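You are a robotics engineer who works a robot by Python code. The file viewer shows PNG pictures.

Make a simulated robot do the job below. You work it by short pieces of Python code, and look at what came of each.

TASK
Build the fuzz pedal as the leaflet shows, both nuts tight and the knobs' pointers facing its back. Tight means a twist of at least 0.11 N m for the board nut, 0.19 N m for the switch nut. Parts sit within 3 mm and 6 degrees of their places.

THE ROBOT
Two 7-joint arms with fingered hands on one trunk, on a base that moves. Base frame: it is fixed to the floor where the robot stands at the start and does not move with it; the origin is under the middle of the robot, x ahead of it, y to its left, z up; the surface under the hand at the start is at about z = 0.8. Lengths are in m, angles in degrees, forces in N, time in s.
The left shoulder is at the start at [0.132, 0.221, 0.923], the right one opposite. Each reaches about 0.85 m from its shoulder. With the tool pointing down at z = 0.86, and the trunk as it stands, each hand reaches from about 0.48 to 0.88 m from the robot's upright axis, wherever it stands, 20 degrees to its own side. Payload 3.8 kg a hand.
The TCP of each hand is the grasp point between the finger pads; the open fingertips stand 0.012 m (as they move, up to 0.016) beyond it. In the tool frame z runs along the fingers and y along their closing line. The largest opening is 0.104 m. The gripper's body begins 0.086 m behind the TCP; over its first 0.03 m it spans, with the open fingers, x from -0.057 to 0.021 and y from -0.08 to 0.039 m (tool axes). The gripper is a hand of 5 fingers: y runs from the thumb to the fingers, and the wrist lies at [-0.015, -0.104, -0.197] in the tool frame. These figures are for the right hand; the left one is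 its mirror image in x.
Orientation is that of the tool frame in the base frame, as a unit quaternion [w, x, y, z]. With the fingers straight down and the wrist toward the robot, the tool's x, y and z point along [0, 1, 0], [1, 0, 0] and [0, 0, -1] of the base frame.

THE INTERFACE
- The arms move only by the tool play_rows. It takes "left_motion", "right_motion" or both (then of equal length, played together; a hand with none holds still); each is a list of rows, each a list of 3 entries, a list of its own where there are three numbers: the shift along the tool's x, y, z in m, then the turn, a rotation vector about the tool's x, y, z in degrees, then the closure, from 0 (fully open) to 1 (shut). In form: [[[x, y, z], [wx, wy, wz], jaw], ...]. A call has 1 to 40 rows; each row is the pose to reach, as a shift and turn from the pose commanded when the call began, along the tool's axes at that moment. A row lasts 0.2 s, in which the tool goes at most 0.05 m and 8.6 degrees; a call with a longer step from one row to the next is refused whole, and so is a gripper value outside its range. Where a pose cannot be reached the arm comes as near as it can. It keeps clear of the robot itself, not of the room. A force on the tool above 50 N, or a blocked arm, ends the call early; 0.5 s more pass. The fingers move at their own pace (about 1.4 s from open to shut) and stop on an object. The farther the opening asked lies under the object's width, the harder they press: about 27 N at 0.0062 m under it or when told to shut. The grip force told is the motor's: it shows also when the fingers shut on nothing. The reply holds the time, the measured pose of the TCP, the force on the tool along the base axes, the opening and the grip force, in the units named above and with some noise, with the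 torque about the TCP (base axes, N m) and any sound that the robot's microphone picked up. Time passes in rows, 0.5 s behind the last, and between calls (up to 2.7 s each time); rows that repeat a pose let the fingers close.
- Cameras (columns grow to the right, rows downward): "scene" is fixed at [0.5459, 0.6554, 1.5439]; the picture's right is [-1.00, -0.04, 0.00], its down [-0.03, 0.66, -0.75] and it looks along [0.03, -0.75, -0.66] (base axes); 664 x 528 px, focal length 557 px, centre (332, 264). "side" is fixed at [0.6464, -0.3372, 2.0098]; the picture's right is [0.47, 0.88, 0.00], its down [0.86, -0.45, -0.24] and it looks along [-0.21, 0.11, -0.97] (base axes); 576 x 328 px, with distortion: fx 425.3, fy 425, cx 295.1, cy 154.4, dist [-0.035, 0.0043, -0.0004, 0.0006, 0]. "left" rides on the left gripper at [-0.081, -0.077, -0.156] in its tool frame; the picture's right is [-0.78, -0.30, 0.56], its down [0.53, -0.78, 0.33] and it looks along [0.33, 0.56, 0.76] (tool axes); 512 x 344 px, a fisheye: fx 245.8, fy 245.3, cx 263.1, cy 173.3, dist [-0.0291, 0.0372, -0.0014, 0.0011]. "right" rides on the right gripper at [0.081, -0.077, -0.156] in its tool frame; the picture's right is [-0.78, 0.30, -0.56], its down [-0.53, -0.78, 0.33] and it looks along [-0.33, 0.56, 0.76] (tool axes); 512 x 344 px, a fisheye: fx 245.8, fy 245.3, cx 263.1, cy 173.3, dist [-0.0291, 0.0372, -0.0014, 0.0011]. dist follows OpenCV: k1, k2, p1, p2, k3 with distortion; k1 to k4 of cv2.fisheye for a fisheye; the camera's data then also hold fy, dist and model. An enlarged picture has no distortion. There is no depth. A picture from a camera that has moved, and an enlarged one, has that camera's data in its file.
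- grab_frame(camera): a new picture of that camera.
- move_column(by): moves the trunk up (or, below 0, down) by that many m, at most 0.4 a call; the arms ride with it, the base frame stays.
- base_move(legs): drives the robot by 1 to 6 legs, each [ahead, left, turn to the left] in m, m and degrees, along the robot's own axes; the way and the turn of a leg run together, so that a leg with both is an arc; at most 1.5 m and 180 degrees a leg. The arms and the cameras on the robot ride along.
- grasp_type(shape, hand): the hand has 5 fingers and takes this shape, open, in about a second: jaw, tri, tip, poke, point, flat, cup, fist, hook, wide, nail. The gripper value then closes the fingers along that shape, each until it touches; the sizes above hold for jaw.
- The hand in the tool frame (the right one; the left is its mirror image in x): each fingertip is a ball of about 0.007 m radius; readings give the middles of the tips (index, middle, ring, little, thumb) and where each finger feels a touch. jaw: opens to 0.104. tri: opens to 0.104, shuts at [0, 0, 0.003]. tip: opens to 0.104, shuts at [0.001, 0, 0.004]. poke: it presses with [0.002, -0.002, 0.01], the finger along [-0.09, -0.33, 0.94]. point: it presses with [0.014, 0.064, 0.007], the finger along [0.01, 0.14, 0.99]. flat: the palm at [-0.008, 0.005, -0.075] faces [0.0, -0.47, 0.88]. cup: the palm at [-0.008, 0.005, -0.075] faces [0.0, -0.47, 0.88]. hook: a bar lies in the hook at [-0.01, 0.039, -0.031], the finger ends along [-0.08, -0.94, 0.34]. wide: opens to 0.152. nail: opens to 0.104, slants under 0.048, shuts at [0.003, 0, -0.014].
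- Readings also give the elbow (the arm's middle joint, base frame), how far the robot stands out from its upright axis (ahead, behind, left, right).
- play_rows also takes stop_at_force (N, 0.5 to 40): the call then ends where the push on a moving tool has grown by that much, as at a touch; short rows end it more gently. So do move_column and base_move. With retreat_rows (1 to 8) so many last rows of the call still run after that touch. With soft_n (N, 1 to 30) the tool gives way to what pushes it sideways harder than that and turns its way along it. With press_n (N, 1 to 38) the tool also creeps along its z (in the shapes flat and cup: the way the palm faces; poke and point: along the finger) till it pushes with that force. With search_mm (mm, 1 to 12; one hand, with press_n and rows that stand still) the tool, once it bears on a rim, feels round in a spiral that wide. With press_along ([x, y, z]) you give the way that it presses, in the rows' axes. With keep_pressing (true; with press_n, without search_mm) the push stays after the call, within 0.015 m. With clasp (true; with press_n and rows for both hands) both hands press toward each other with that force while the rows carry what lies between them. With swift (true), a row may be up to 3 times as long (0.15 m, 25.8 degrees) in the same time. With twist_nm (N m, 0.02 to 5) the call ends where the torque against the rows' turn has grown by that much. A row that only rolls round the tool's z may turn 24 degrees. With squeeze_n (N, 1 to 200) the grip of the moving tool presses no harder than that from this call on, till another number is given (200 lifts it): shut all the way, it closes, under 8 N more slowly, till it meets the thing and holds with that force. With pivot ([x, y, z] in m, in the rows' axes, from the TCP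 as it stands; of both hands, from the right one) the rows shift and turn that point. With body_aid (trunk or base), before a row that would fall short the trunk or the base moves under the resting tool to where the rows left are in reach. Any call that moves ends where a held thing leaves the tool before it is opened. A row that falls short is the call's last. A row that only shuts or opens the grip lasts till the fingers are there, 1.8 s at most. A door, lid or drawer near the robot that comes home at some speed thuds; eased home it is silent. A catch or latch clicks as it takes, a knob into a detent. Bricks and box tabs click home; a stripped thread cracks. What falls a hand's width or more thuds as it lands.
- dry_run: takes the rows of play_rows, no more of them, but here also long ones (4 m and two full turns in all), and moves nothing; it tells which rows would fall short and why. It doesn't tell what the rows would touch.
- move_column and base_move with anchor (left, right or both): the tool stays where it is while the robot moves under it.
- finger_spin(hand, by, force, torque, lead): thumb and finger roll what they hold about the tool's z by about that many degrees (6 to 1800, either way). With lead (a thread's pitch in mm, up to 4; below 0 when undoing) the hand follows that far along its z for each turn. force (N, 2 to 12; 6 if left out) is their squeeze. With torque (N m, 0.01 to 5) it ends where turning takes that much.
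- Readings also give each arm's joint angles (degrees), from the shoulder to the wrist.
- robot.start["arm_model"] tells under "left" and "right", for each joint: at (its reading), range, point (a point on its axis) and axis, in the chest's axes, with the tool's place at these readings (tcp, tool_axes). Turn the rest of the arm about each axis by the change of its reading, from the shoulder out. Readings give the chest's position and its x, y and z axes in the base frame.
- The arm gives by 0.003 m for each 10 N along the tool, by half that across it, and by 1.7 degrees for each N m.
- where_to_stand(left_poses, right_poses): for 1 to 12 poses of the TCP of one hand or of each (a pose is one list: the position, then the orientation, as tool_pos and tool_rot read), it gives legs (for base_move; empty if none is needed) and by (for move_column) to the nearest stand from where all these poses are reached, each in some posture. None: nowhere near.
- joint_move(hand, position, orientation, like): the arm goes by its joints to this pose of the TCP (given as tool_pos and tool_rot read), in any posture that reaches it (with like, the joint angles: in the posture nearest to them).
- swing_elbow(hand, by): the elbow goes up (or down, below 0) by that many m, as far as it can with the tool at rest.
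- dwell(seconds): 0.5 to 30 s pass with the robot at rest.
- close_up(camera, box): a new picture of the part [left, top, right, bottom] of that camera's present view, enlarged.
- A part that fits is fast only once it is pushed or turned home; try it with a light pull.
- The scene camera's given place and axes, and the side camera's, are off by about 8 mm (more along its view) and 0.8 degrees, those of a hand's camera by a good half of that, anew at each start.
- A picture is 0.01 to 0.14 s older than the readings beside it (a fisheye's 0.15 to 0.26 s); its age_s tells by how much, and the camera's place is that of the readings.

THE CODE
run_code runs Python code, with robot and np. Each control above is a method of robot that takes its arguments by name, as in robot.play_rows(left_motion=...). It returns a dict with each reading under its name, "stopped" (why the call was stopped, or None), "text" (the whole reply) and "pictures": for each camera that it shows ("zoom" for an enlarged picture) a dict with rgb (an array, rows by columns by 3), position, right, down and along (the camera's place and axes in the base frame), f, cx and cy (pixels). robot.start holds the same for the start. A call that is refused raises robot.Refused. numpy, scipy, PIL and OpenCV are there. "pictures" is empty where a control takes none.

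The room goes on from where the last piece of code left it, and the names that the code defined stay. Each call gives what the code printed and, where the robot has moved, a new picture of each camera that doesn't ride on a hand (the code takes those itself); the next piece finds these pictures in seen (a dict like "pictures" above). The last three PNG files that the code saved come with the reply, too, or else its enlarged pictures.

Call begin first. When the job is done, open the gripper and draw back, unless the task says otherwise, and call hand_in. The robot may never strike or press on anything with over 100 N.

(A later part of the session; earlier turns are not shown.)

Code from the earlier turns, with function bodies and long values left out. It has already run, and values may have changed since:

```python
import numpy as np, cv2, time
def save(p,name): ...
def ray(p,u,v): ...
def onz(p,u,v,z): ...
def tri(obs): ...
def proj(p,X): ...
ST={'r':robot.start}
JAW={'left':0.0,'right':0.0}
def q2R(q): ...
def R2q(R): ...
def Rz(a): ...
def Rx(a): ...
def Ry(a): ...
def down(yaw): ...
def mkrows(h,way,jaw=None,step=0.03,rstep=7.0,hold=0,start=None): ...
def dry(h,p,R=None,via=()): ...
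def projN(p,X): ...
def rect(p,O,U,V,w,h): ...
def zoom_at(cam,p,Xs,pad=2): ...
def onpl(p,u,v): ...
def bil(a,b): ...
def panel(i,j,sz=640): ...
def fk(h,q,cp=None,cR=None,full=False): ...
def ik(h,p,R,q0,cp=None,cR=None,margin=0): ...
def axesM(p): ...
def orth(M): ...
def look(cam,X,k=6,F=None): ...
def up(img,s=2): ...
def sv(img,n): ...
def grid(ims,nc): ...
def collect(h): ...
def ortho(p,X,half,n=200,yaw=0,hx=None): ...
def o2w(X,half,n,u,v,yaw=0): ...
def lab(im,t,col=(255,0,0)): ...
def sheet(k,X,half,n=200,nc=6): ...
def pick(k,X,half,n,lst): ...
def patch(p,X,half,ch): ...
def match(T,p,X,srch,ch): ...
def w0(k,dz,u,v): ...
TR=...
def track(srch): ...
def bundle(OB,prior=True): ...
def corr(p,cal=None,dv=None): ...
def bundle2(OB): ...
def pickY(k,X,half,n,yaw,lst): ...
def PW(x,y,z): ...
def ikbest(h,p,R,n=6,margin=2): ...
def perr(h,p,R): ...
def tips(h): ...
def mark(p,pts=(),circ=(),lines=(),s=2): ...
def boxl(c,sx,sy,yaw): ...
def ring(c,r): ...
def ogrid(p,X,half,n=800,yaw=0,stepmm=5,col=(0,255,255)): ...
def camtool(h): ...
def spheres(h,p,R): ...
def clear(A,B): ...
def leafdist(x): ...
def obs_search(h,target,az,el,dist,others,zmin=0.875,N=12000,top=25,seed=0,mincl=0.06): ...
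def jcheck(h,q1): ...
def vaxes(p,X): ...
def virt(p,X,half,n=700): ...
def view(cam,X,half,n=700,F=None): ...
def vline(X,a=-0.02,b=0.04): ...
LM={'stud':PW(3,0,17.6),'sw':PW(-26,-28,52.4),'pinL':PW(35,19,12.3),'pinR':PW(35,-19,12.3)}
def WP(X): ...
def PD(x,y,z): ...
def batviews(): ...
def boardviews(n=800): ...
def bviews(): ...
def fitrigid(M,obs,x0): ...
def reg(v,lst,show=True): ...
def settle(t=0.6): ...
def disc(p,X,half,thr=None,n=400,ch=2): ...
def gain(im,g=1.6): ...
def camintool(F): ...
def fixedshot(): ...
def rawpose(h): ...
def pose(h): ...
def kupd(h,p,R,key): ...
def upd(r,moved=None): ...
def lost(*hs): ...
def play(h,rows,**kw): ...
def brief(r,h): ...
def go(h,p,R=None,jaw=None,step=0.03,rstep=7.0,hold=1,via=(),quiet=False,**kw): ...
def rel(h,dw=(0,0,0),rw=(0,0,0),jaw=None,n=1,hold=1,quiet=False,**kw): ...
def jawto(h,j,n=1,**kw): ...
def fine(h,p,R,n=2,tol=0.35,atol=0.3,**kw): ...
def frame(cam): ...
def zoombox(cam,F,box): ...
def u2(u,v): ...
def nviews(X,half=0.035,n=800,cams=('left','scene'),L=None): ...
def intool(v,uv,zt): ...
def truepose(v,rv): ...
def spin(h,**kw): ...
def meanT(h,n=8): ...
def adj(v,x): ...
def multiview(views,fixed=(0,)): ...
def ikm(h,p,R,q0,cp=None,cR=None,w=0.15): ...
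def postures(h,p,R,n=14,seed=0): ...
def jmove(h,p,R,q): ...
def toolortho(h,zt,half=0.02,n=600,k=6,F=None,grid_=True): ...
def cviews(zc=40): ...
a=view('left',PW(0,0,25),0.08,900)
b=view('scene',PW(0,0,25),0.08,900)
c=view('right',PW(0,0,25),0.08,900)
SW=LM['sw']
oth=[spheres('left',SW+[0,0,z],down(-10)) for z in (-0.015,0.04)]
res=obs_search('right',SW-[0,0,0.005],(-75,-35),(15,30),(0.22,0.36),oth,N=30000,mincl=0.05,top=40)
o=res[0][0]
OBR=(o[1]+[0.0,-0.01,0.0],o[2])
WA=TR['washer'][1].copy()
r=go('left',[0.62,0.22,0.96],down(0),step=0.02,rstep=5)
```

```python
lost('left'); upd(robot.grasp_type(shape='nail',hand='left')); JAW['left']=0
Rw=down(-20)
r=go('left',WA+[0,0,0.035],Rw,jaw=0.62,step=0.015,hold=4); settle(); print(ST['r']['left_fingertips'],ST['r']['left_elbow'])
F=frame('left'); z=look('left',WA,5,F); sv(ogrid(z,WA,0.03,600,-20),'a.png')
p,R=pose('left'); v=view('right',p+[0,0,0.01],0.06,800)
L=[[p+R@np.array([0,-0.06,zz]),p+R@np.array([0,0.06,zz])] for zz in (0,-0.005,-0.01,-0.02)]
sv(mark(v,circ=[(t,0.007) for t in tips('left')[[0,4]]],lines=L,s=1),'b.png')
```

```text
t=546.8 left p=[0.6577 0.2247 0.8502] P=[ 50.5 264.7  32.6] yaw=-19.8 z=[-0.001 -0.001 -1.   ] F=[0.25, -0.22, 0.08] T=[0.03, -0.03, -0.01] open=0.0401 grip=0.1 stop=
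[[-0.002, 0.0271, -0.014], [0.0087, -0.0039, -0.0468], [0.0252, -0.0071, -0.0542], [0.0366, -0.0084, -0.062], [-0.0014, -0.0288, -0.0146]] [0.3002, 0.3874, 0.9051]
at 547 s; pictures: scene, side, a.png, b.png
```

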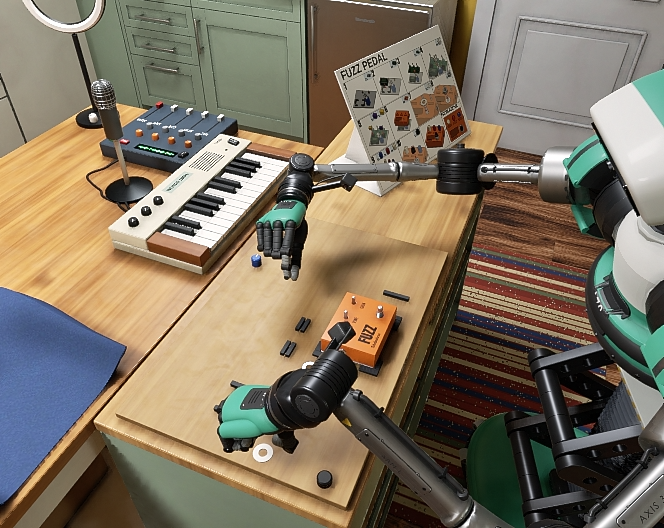

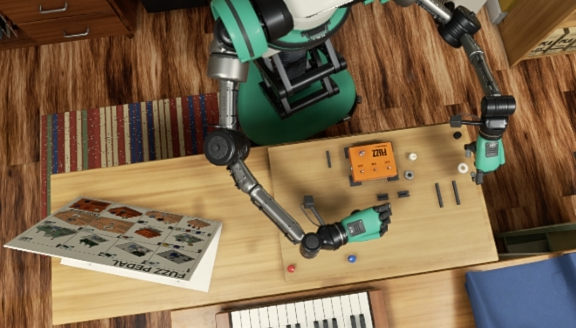

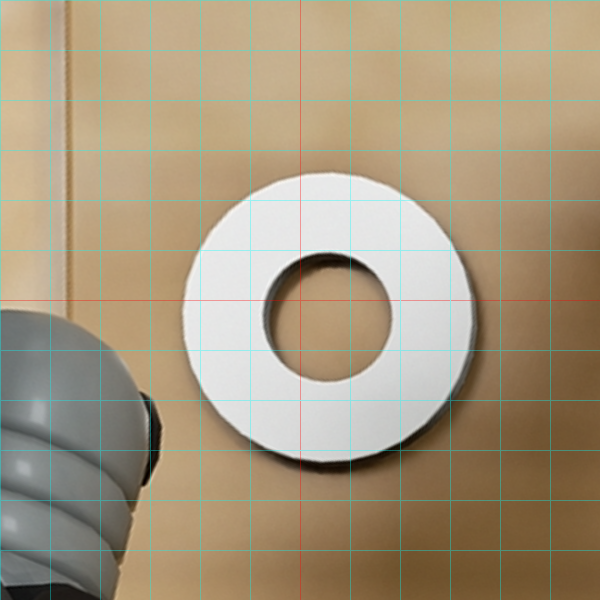

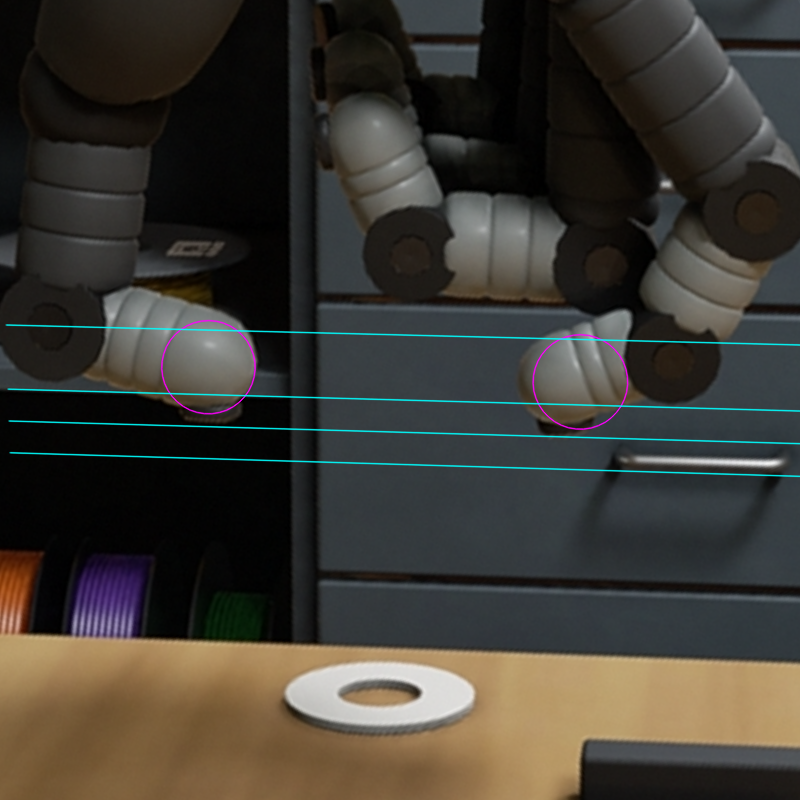

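```python
WA=o2w(WA,0.03,600,328,317,-20); print(WA)
Gw=WA-Rw@np.array([-0.0022,-0.0006,0]); Gw[2]=0.8100
go('left',Gw,Rw,step=0.006,stop_at_force=3); settle(); fine('left',Gw,Rw)
r=rel('left',n=1,hold=9,press_n=3); print(r.get('left_touch'),r['left_fingertips'])
p,R=pose('left'); i1=toolortho('left',p[2]-0.8137,0.03); v=view('right',WA+[0,0,0.005],0.04,600); sv(np.hstack([i1,v['rgb']]),'a.png')
```

```text
[0.6562 0.223  0.8144]
t=549.4 left p=[0.6577 0.2253 0.8096] P=[ 50.3 265.4  -8. ] yaw=-19.9 z=[-0.001  0.    -1.   ] F=[0.2, -0.3, 0.3] T=[0.0, 0.0, 0.04] open=0.0401 grip=0.0 stop=
  fine err [-0.2 -0.2 -0.1] 0.08
t=553.1 left p=[0.6565 0.2234 0.8044] P=[ 49.8 263.2 -13.1] yaw=-20.2 z=[ 0.005 -0.001 -1.   ] F=[0.21, -0.03, 1.55] T=[-0.03, -0.07, 0.02] open=0.0404 grip=0.1 stop=
[[-0.005, 0.0231, -0.0073], None, None, None, None] [[-0.0011, 0.0271, -0.0138], [0.0087, -0.0039, -0.0468], [0.0252, -0.0071, -0.0542], [0.0366, -0.0084, -0.062], [-0.0014, -0.0288, -0.0146]]
at 553 s; pictures: scene, side, a.png
```

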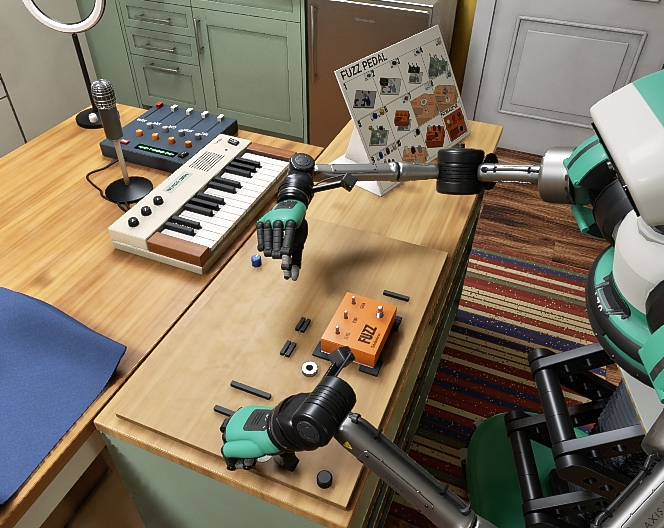

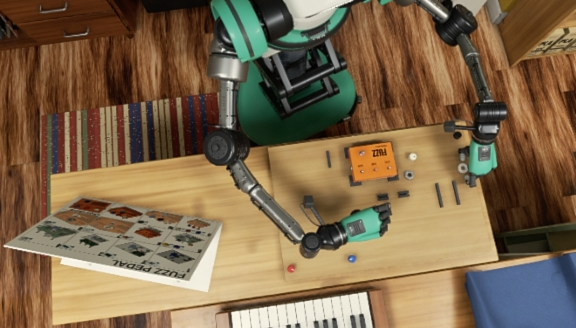

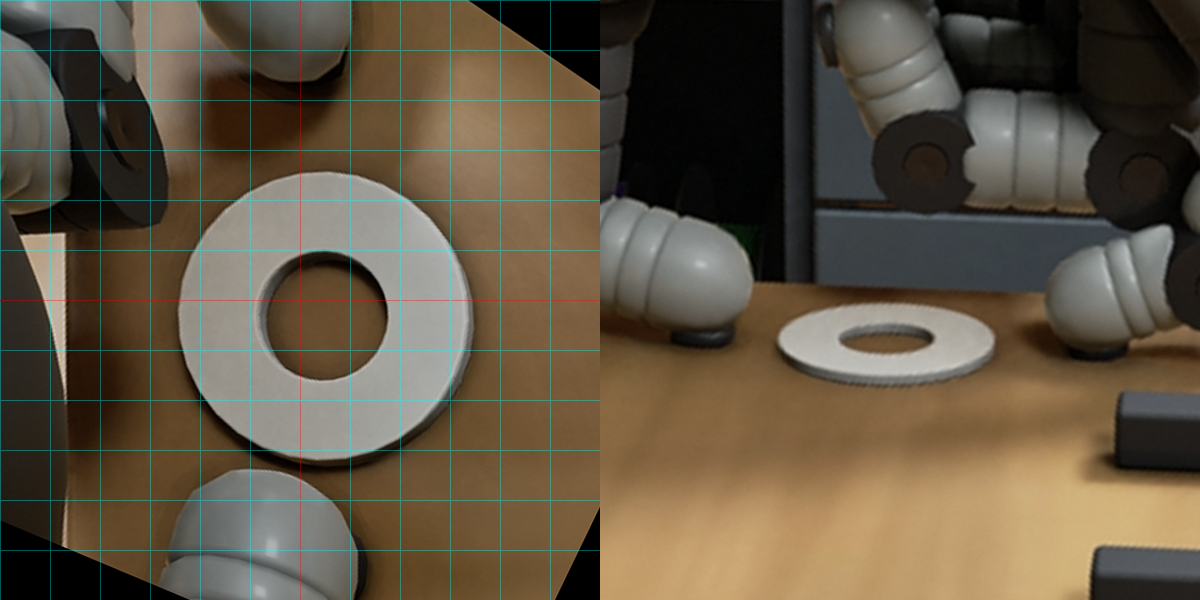

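```python
r=rel('left',n=1,hold=6,press_n=3); print(r.get('left_touch'))
r=jawto('left',1.0,8,squeeze_n=5,press_n=3); brief(r,'left'); print(r.get('left_touch'),r['left_fingertips'])
v1=view('right',WA+[0,0,0.005],0.04,600)
r=rel('left',[0,0,0.016],n=3); settle(); print(ST['r'].get('left_touch'),ST['r']['left_fingertips'])
v2=view('right',WA+[0,0,0.02],0.04,600); i1=toolortho('left',-0.009,0.03)
sv(np.hstack([v1['rgb'],v2['rgb'],i1]),'a.png')
```

```text
t=554.9 left p=[0.6568 0.2233 0.8043] P=[ 50.1 263.2 -13.3] yaw=-20.2 z=[ 0.003 -0.001 -1.   ] F=[-0.43, 0.02, 3.25] T=[-0.05, -0.07, 0.02] open=0.0404 grip=0.0 stop=
[[-0.0045, 0.0227, -0.0064], None, None, None, None]
t=557.2 left p=[0.6563 0.2236 0.8041] P=[ 49.6 263.3 -13.5] yaw=-20.2 z=[ 0.001 -0.002 -1.   ] F=[-0.16, 0.31, 3.44] T=[-0.02, 0.03, 0.01] open=0.0219 grip=5.1 stop=
[[0.0002, 0.013, -0.0082], None, None, None, [0.0011, -0.0152, -0.0072]] [[-0.0028, 0.0165, -0.013], [0.0084, -0.003, -0.0564], [0.0242, -0.006, -0.0631], [0.0372, -0.0076, -0.0679], [-0.0026, -0.0197, -0.0154]]
t=558.2 left p=[0.657  0.2242 0.8207] P=[ 50.  264.1   3.1] yaw=-20.2 z=[ 0.001 -0.002 -1.   ] F=[-0.2, 0.4, 0.2] T=[0.02, -0.03, -0.01] open=0.0212 grip=5.0 stop=
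[[0.0028, 0.0119, -0.008], None, None, None, [0.0, -0.0145, -0.0074]] [[-0.0028, 0.0165, -0.013], [0.0076, -0.0037, -0.0569], [0.0248, -0.0054, -0.0636], [0.037, -0.0054, -0.0696], [-0.0031, -0.0212, -0.0143]]
at 559 s; pictures: scene, side, a.png
```

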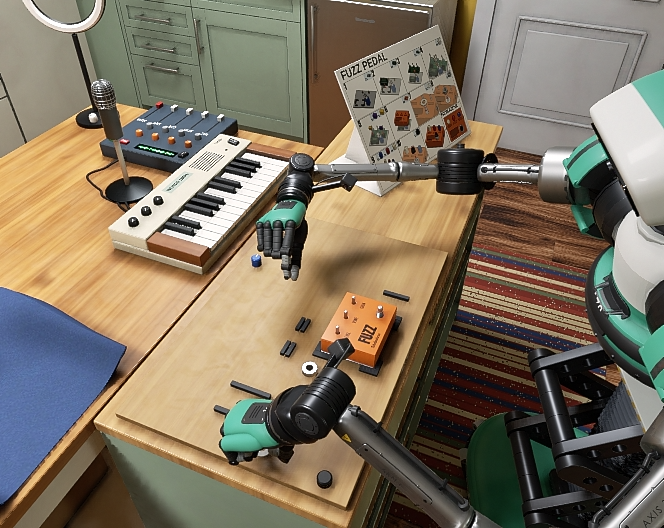

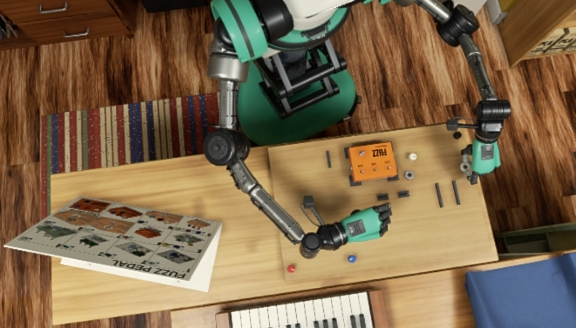

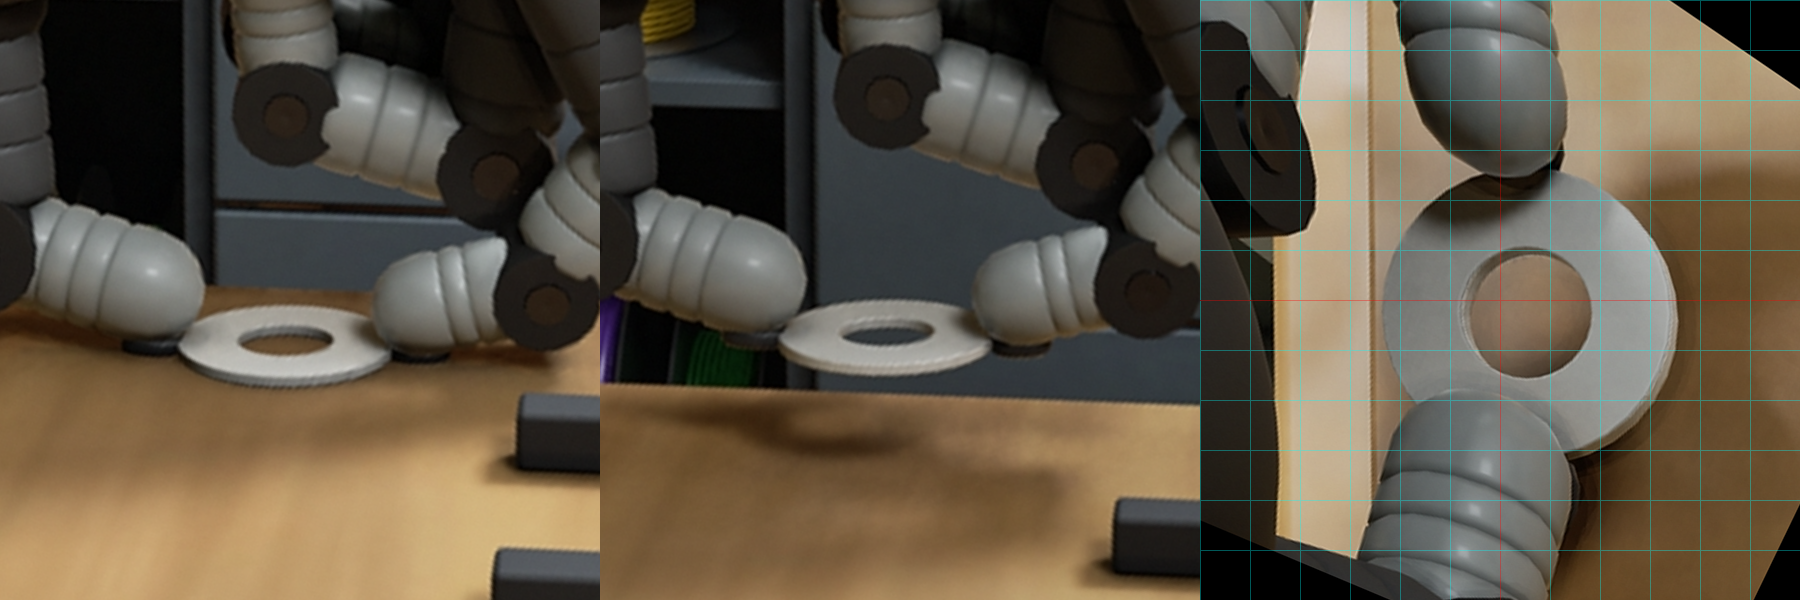

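```python
wl=np.array([-0.0026,-0.0012,-0.009]); Rw=down(-12)
Tw=LM['sw']+[0,0,0.007]-Rw@wl; print(Tw,round(clear(spheres('right',*pose('right')),spheres('left',Tw,Rw)),3))
p,R=pose('left')
r=go('left',Tw+[0,0,0.006],Rw,via=[([p[0]-0.01,p[1]-0.02,0.85],None),([0.60,0.15,0.875],Rw),([0.52,0.03,0.878],Rw)],step=0.015,hold=0); print(r['left_elbow'],r.get('left_touch'))
r=go('left',Tw,Rw,step=0.004); settle()
a,b=nviews(LM['sw'],0.035,cams=('left','right'),L=[vline(LM['sw'],0,0.02)])
```

```text
[ 0.4883 -0.0228  0.8685] 0.083
t=564.1 left p=[ 0.4889 -0.0246  0.8739] P=[-24.1 -26.9  56.3] yaw=-12.0 z=[-0.001  0.004 -1.   ] F=[-0.9, 0.0, 0.1] T=[0.01, -0.05, 0.0] open=0.0212 grip=5.0 stop=
[0.3523, 0.2758, 0.8982] [[0.0027, 0.012, -0.0077], None, None, None, [0.0006, -0.0135, -0.0069]]
t=564.9 left p=[ 0.4891 -0.022   0.8683] P=[-24.8 -24.4  50.8] yaw=-12.0 z=[-0.    -0.004 -1.   ] F=[-0.1, -0.5, 0.0] T=[0.0, 0.03, -0.03] open=0.0212 grip=5.0 stop=
at 566 s; pictures: scene, side, a.png
```

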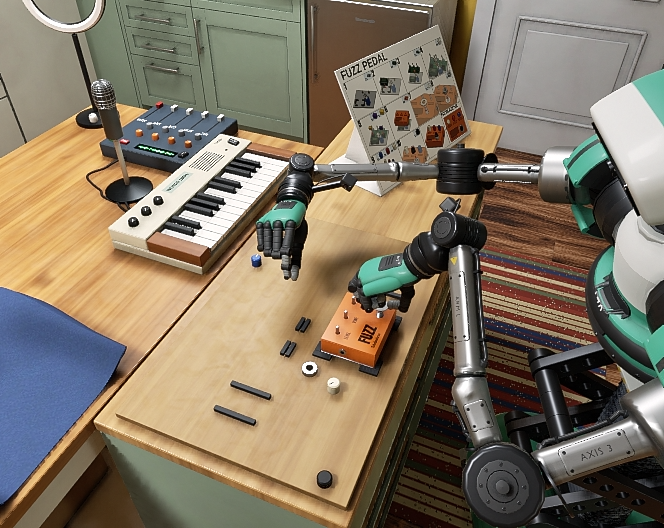

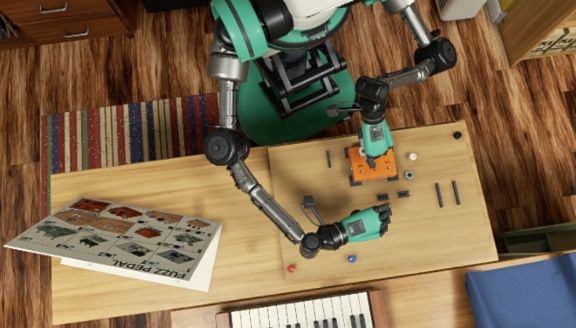

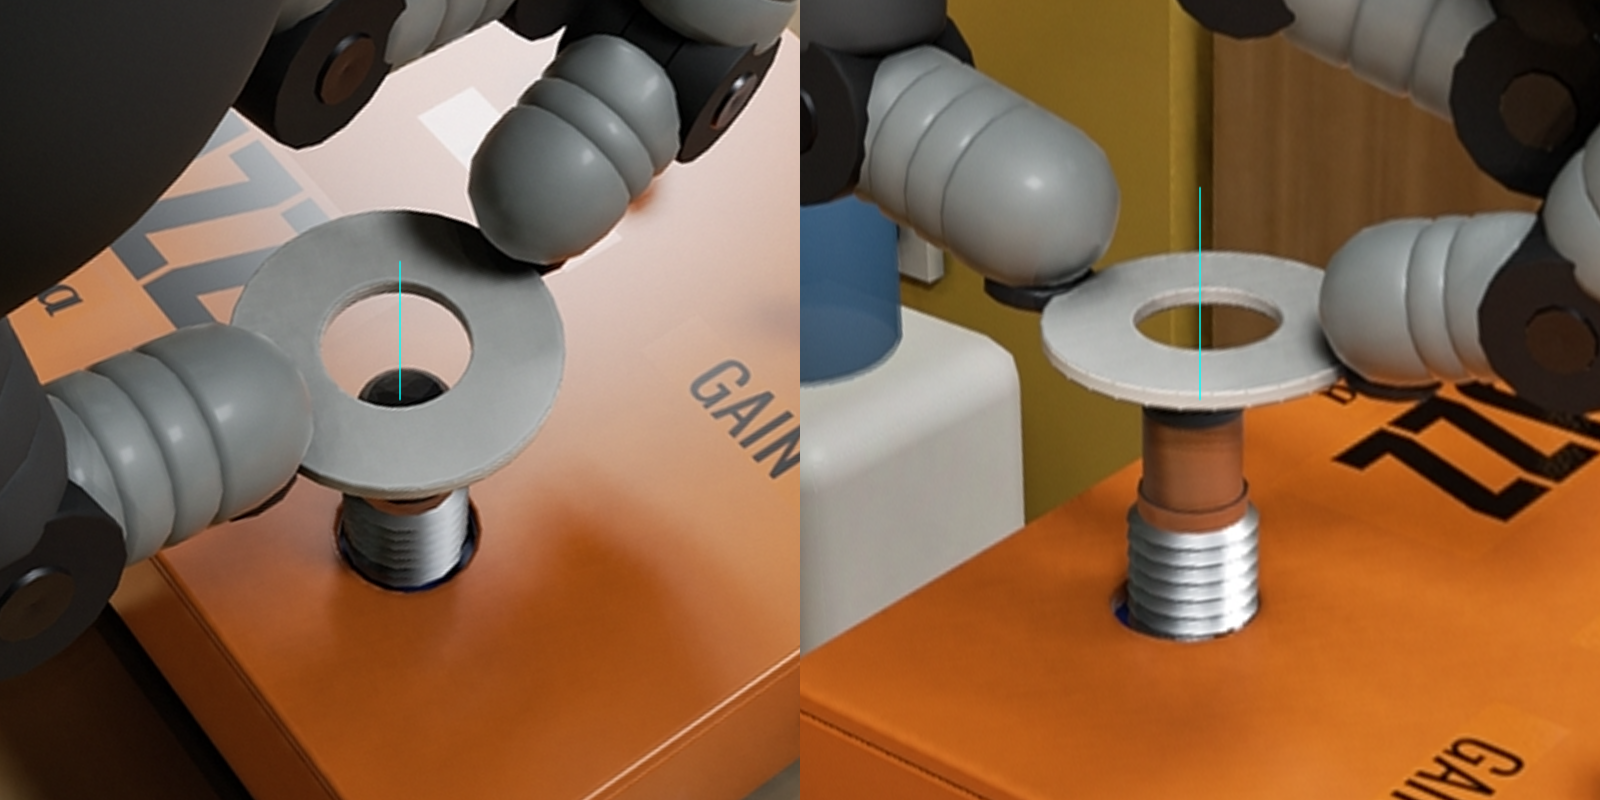

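```python
import inspect
print(LM)
print(pose('left'),pose('right'),JAW)
```

```text
{'stud': array([ 0.5235, -0.0084,  0.8352]), 'sw': array([ 0.4865, -0.0251,  0.8705]), 'pinL': array([ 0.5602, -0.0017,  0.8292]), 'pinR': array([ 0.5471, -0.0373,  0.829 ]), 'cBR': array([ 0.5446, -0.0793,  0.8174]), 'cBL': array([0.585 , 0.0328, 0.8176]), 'hBR': array([ 0.5101, -0.0082,  0.8259]), 's1': array([0.5575, 0.0192, 0.8652]), 's2': array([ 0.5449, -0.0166,  0.8652]), 's3': array([ 0.5322, -0.0521,  0.8652]), 'Vtip': array([0.4961, 0.0142, 0.835 ]), 'bBL': array([0.5784, 0.0274, 0.8247]), 'bFR': array([ 0.4956, -0.0548,  0.8238]), 'cFR': array([ 0.4567, -0.0475,  0.8172]), 'nut': array([ 0.5237, -0.0084,  0.8387]), 'slotL': array([0.5368, 0.0257, 0.8328]), 'slotR': array([ 0.5114, -0.0438,  0.8327]), 'cFL': array([0.4971, 0.0646, 0.8174]), 'tBL': array([0.5837, 0.0328, 0.8499]), 'tBR': array([ 0.544 , -0.0799,  0.8494]), 'tFL': array([0.4956, 0.0637, 0.8498]), 'tFR': array([ 0.4558, -0.0485,  0.8493])}
(array([ 0.4891, -0.022 ,  0.8682]), array([[ 0.2081,  0.9781, -0.0011],
       [ 0.9781, -0.2081, -0.0045],
       [-0.0047, -0.0001, -1.    ]])) (array([ 0.6419, -0.0677,  0.9013]), array([[-0.9728,  0.2255, -0.0541],
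       [ 0.1242,  0.7036,  0.6997],
       [ 0.1958,  0.6739, -0.7124]])) {'left': 1.0, 'right': 0.8}
at 566 s; pictures: none, as the robot has not moved
```

```python
print(PD(-1.1,-1.0,0))
rel('left',PD(-1.1,-1.0,0),n=2,hold=2)
settle()
X=LM['sw']+[0,0,0.0]
a,b=nviews(X,0.03,800,cams=('left','right'),L=[vline(LM['sw'],-0.025,0.02)])
print(pose('left')[0])
```

```text
[-0.0014 -0.0006  0.    ]
t=566.4 left p=[ 0.4878 -0.022   0.8685] P=[-25.9 -24.9  50.9] yaw=-12.0 z=[ 0.    -0.005 -1.   ] F=[0.19, -0.21, 0.06] T=[-0.01, 0.02, 0.03] open=0.0212 grip=5.1 stop=
[ 0.4876 -0.022   0.8684]
at 567 s; pictures: scene, side, a.png
```

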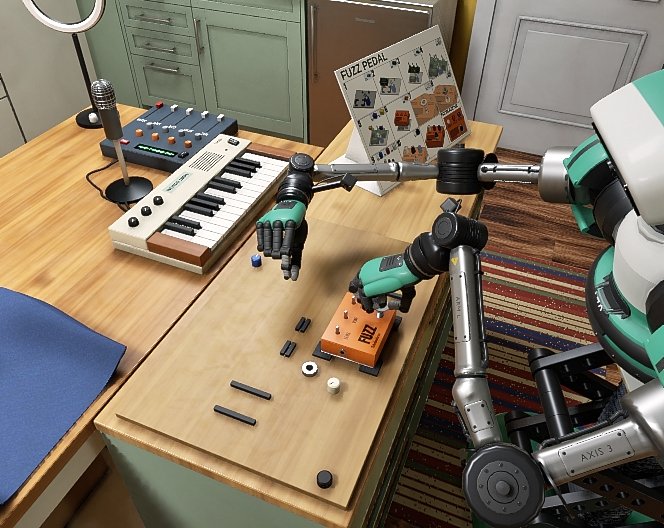

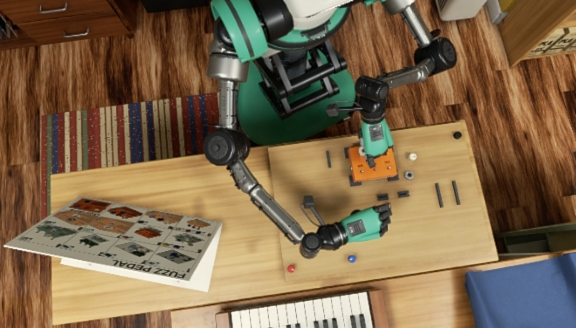

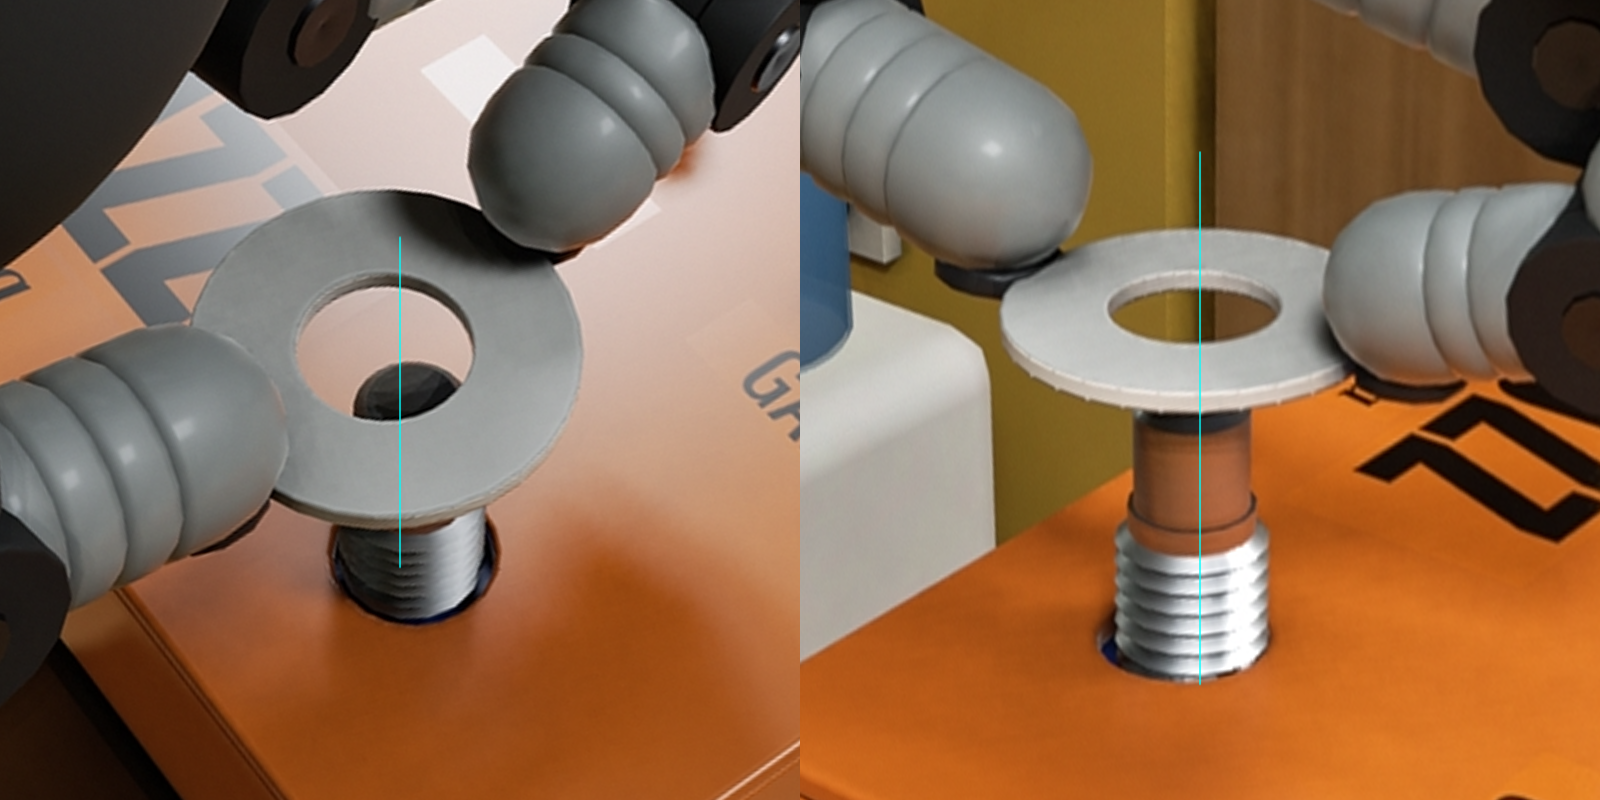

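```python
def solve2(va,vb,da,db):
    # shift in the plane (m) which moves da, db mm to the right in the two views
    A=np.array([va['right'][:2],vb['right'][:2]]); s=np.linalg.solve(A,np.array([da,db])/1000); return np.r_[s,0]
print(a['right'],b['right'])
d=solve2(a,b,1.7,0.0); print(d*1000)
rel('left',d+[0,0,-0.004],n=3,hold=2)
settle()
a,b=nviews(X,0.03,800,cams=('left','right'),L=[vline(LM['sw'],-0.025,0.02)])
print(pose('left')[0])
```

```text
[ 0.5595 -0.8288  0.    ] [ 0.9487  0.3162 -0.    ]
[ 0.5581 -1.6743  0.    ]
t=568.1 left p=[ 0.4879 -0.0236  0.8646] P=[-25.4 -26.3  47. ] yaw=-12.0 z=[ 0.001 -0.006 -1.   ] F=[-0.07, 0.2, 0.2] T=[0.03, 0.0, 0.0] open=0.0212 grip=5.1 stop=
[ 0.4879 -0.0237  0.8647]
at 569 s; pictures: scene, side, a.png
```

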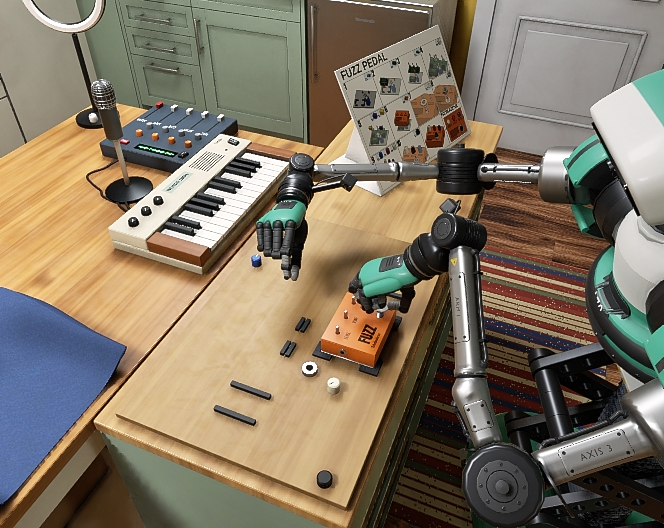

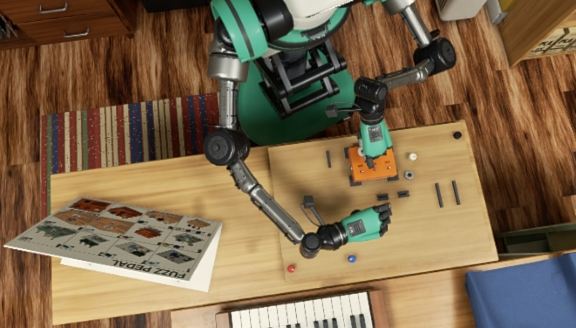

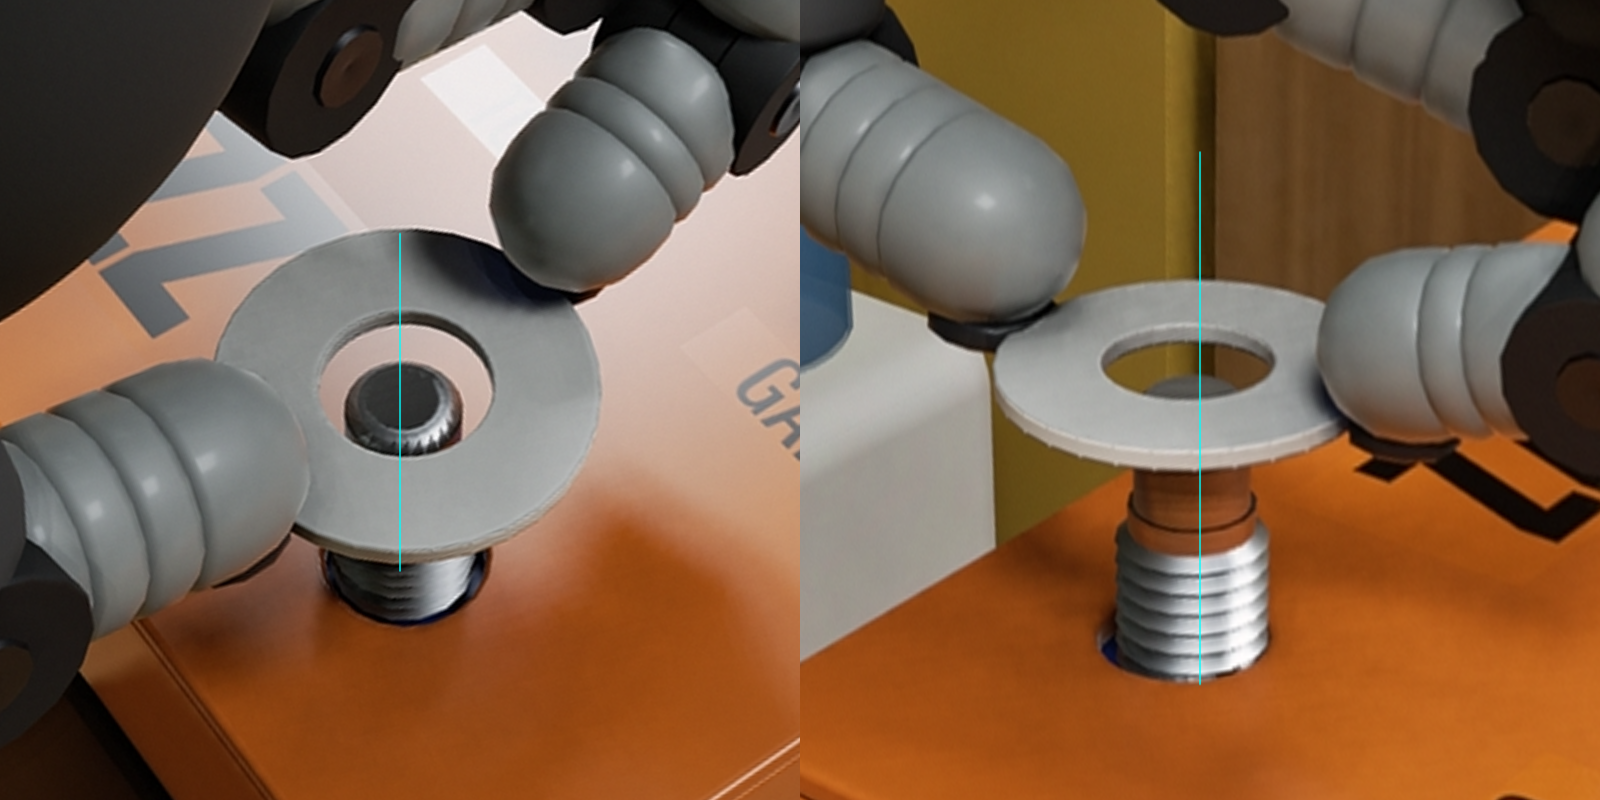

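```python
d=solve2(a,b,-0.2,0.3); print(d*1000)
rel('left',d+[0,0,-0.010],n=8,hold=2,stop_at_force=1.5)
settle()
a,b=nviews(X+[0,0,-0.008],0.03,800,cams=('left','right'),L=[vline(LM['sw'],-0.025,0.02)])
print(pose('left')[0])
```

```text
[0.1907 0.3766 0.    ]
t=570.9 left p=[ 0.4881 -0.0233  0.8546] P=[-25.2 -25.9  37.1] yaw=-12.0 z=[ 0.001 -0.006 -1.   ] F=[0.05, -0.04, -0.16] T=[-0.01, -0.02, 0.03] open=0.0212 grip=5.6 stop=
[ 0.4881 -0.0235  0.8547]
at 572 s; pictures: scene, side, a.png
```

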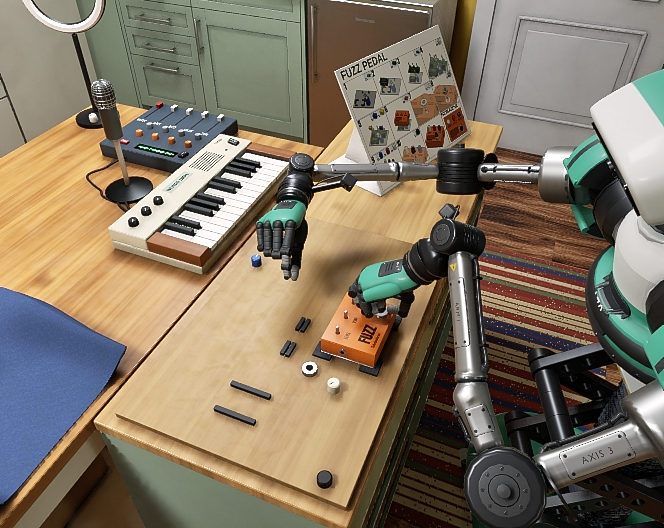

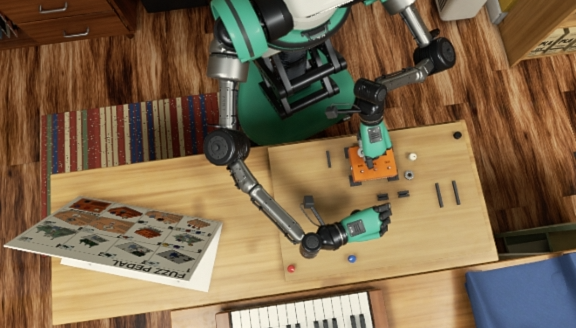

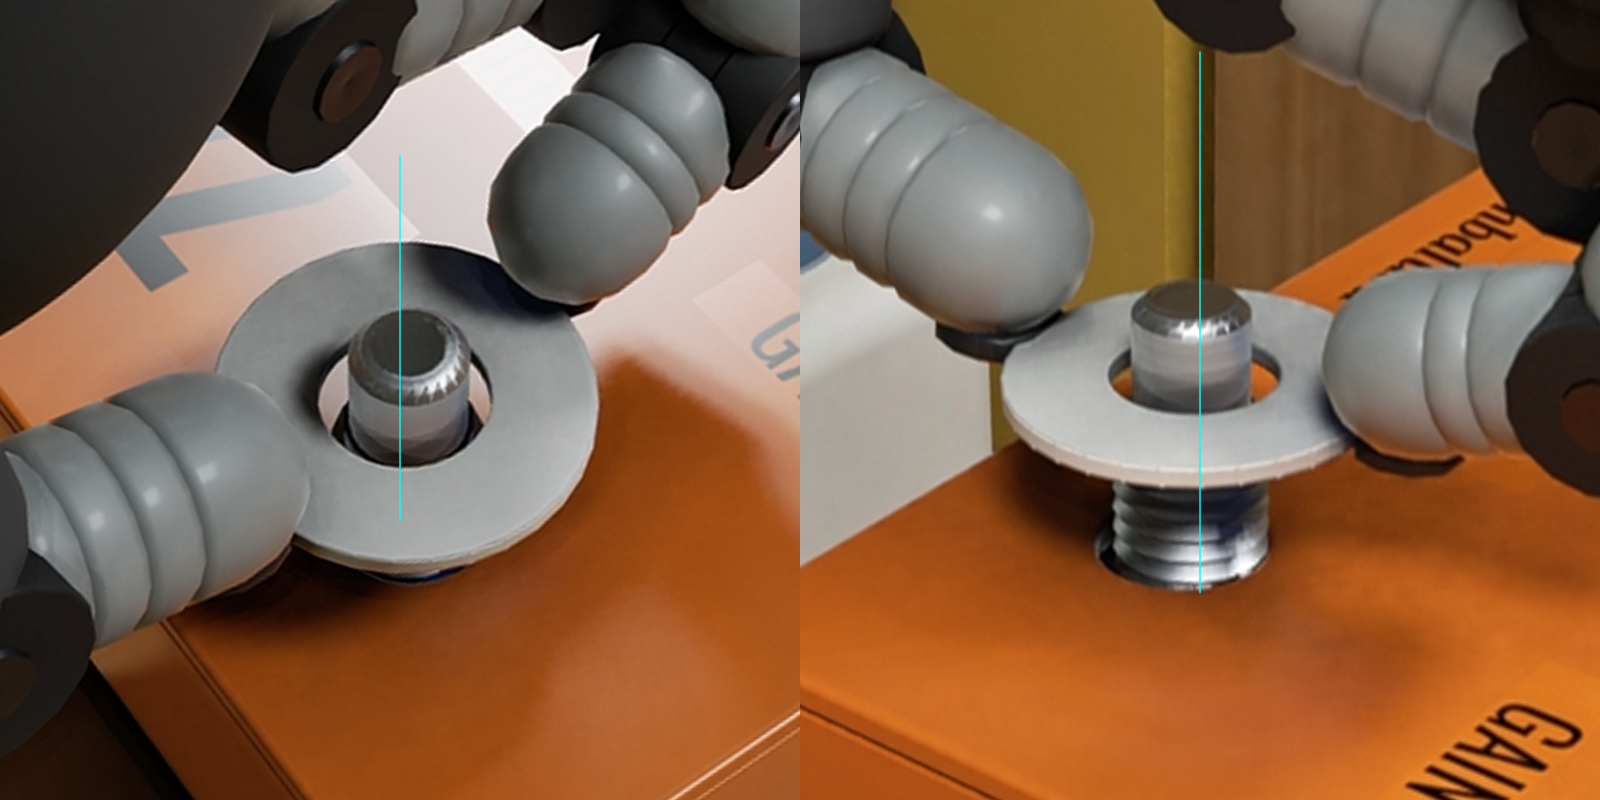

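```python
rel('left',[0,0,-0.009],n=9,hold=2,stop_at_force=1.5)
settle()
a,b=nviews(X+[0,0,-0.012],0.04,800,cams=('left','right'),L=[vline(LM['sw'],-0.025,0.02)])
print(pose('left')[0]); print(ST['r']['text'][:1500])
```

```text
t=573.9 left p=[ 0.4879 -0.0234  0.8462] P=[-25.4 -26.1  28.6] yaw=-12.0 z=[ 0.001 -0.005 -1.   ] F=[0.61, -0.7, 0.01] T=[0.02, 0.06, 0.04] open=0.0211 grip=4.8 stop=
[ 0.4877 -0.0233  0.846 ]
t: 574.5
left_tool_pos: [0.4874, -0.0233, 0.8476]
left_tool_rot: [0.003, 0.777, 0.629, -0.001]
left_ft_force: [0.3, -0.3, -0.4]
left_mean force: [0.55, -1.06, 0.3]
left_ft_torque: [-0.01, 0.0, -0.02]
left_opening: 0.0211
left_gripper_force: 5.4
left_shape: nail
left_fingertips: [[-0.0033, 0.0176, -0.0128], [0.0076, -0.0037, -0.0569], [0.0249, -0.0047, -0.065], [0.037, -0.0054, -0.0696], [-0.002, -0.021, -0.015]]
left_touch: [[0.0019, 0.0129, -0.0082], -, -, -, [0.0022, -0.0143, -0.0065]]
left_joint angles: [74.4, 18.3, -57.8, 117.4, 32.5, -105.0, 58.1]
left_elbow: [0.3413, 0.285, 0.8867]
right_tool_pos: [0.6421, -0.0677, 0.9013]
right_tool_rot: [-0.068, 0.095, 0.921, 0.373]
right_ft_force: [0.2, 0.4, 0.3]
right_mean force: [-0.01, 0.03, -0.19]
right_ft_torque: [-0.01, -0.01, 0.03]
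right_opening: 0.0207
right_gripper_force: 0.0
right_shape: tip
right_fingertips: [[0.0009, 0.0168, 0.0042], [-0.0085, -0.0032, -0.0467], [-0.0248, -0.0071, -0.0547], [-0.0363, -0.0088, -0.0615], [-0.0003, -0.0195, 0.0034]]
right_joint angles: [83.2, 33.6, -55.4, 58.8, 140.5, -69.1, -67.6]
right_elbow: [0.3303, -0.366, 0.9354]
trunk travel left (down, up): [-0.118, 0.339]
robot x, y, heading: [-0.0007, -0.0001, -0.4]
stands out: [0.715, 0.322, 0.369, 0.424]
chest position: [0.0459, 0.0124, 1.0379]
chest axes: [[0.9579, -0.0109, -0.2868], [0.0073, 0.9999, -0.0135], [0.287, 0.0109, 0.9579]]
at 575 s; pictures: scene, side, a.png
```

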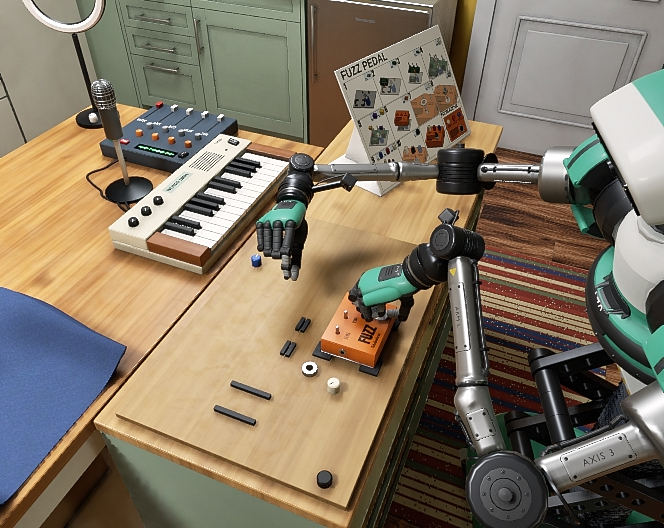

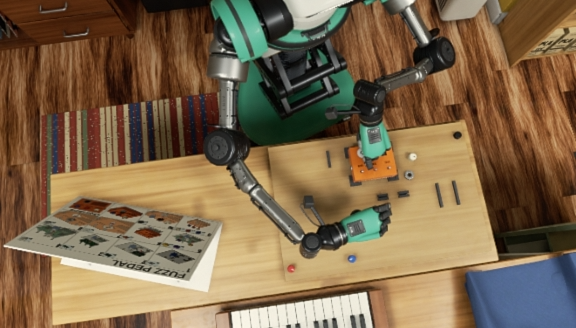

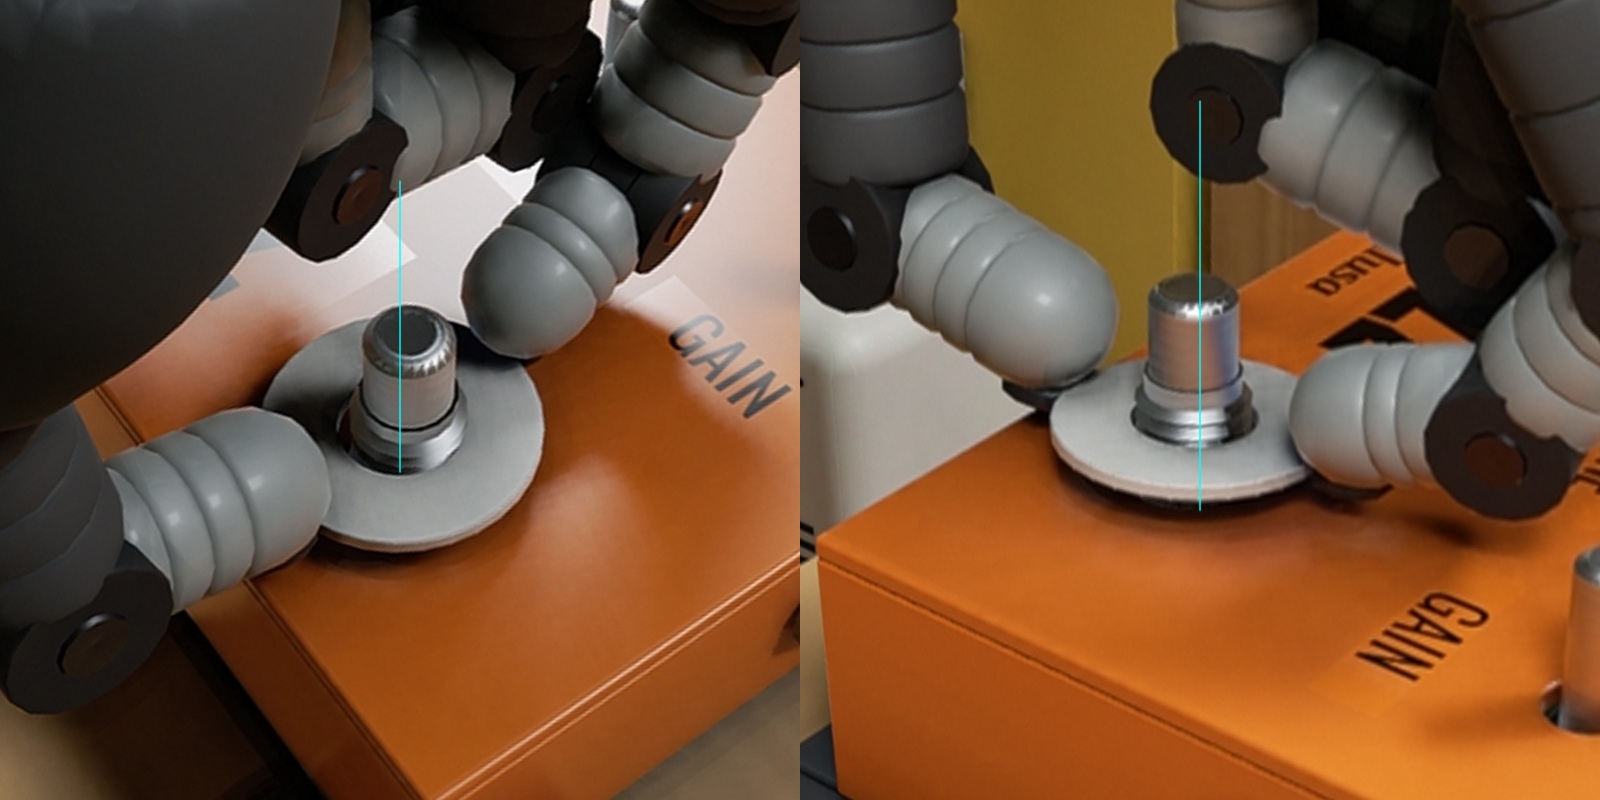

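```python
jawto('left',0.69)
settle()
print(tips('left'))
a,b=nviews(X+[0,0,-0.012],0.04,800,cams=('left','right'),L=[vline(LM['sw'],-0.025,0.02)])
print(meanT('left',4))
```

```text
[[ 0.5098 -0.03    0.8582]
 [ 0.4859 -0.0141  0.8949]
 [ 0.4859  0.0027  0.9006]
 [ 0.4863  0.0144  0.9071]
 [ 0.4635 -0.0208  0.861 ]]
(array([0.018, 0.012, 0.01 ]), array([-0.22,  0.05, -0.16]))
at 578 s; pictures: scene, side, a.png
```

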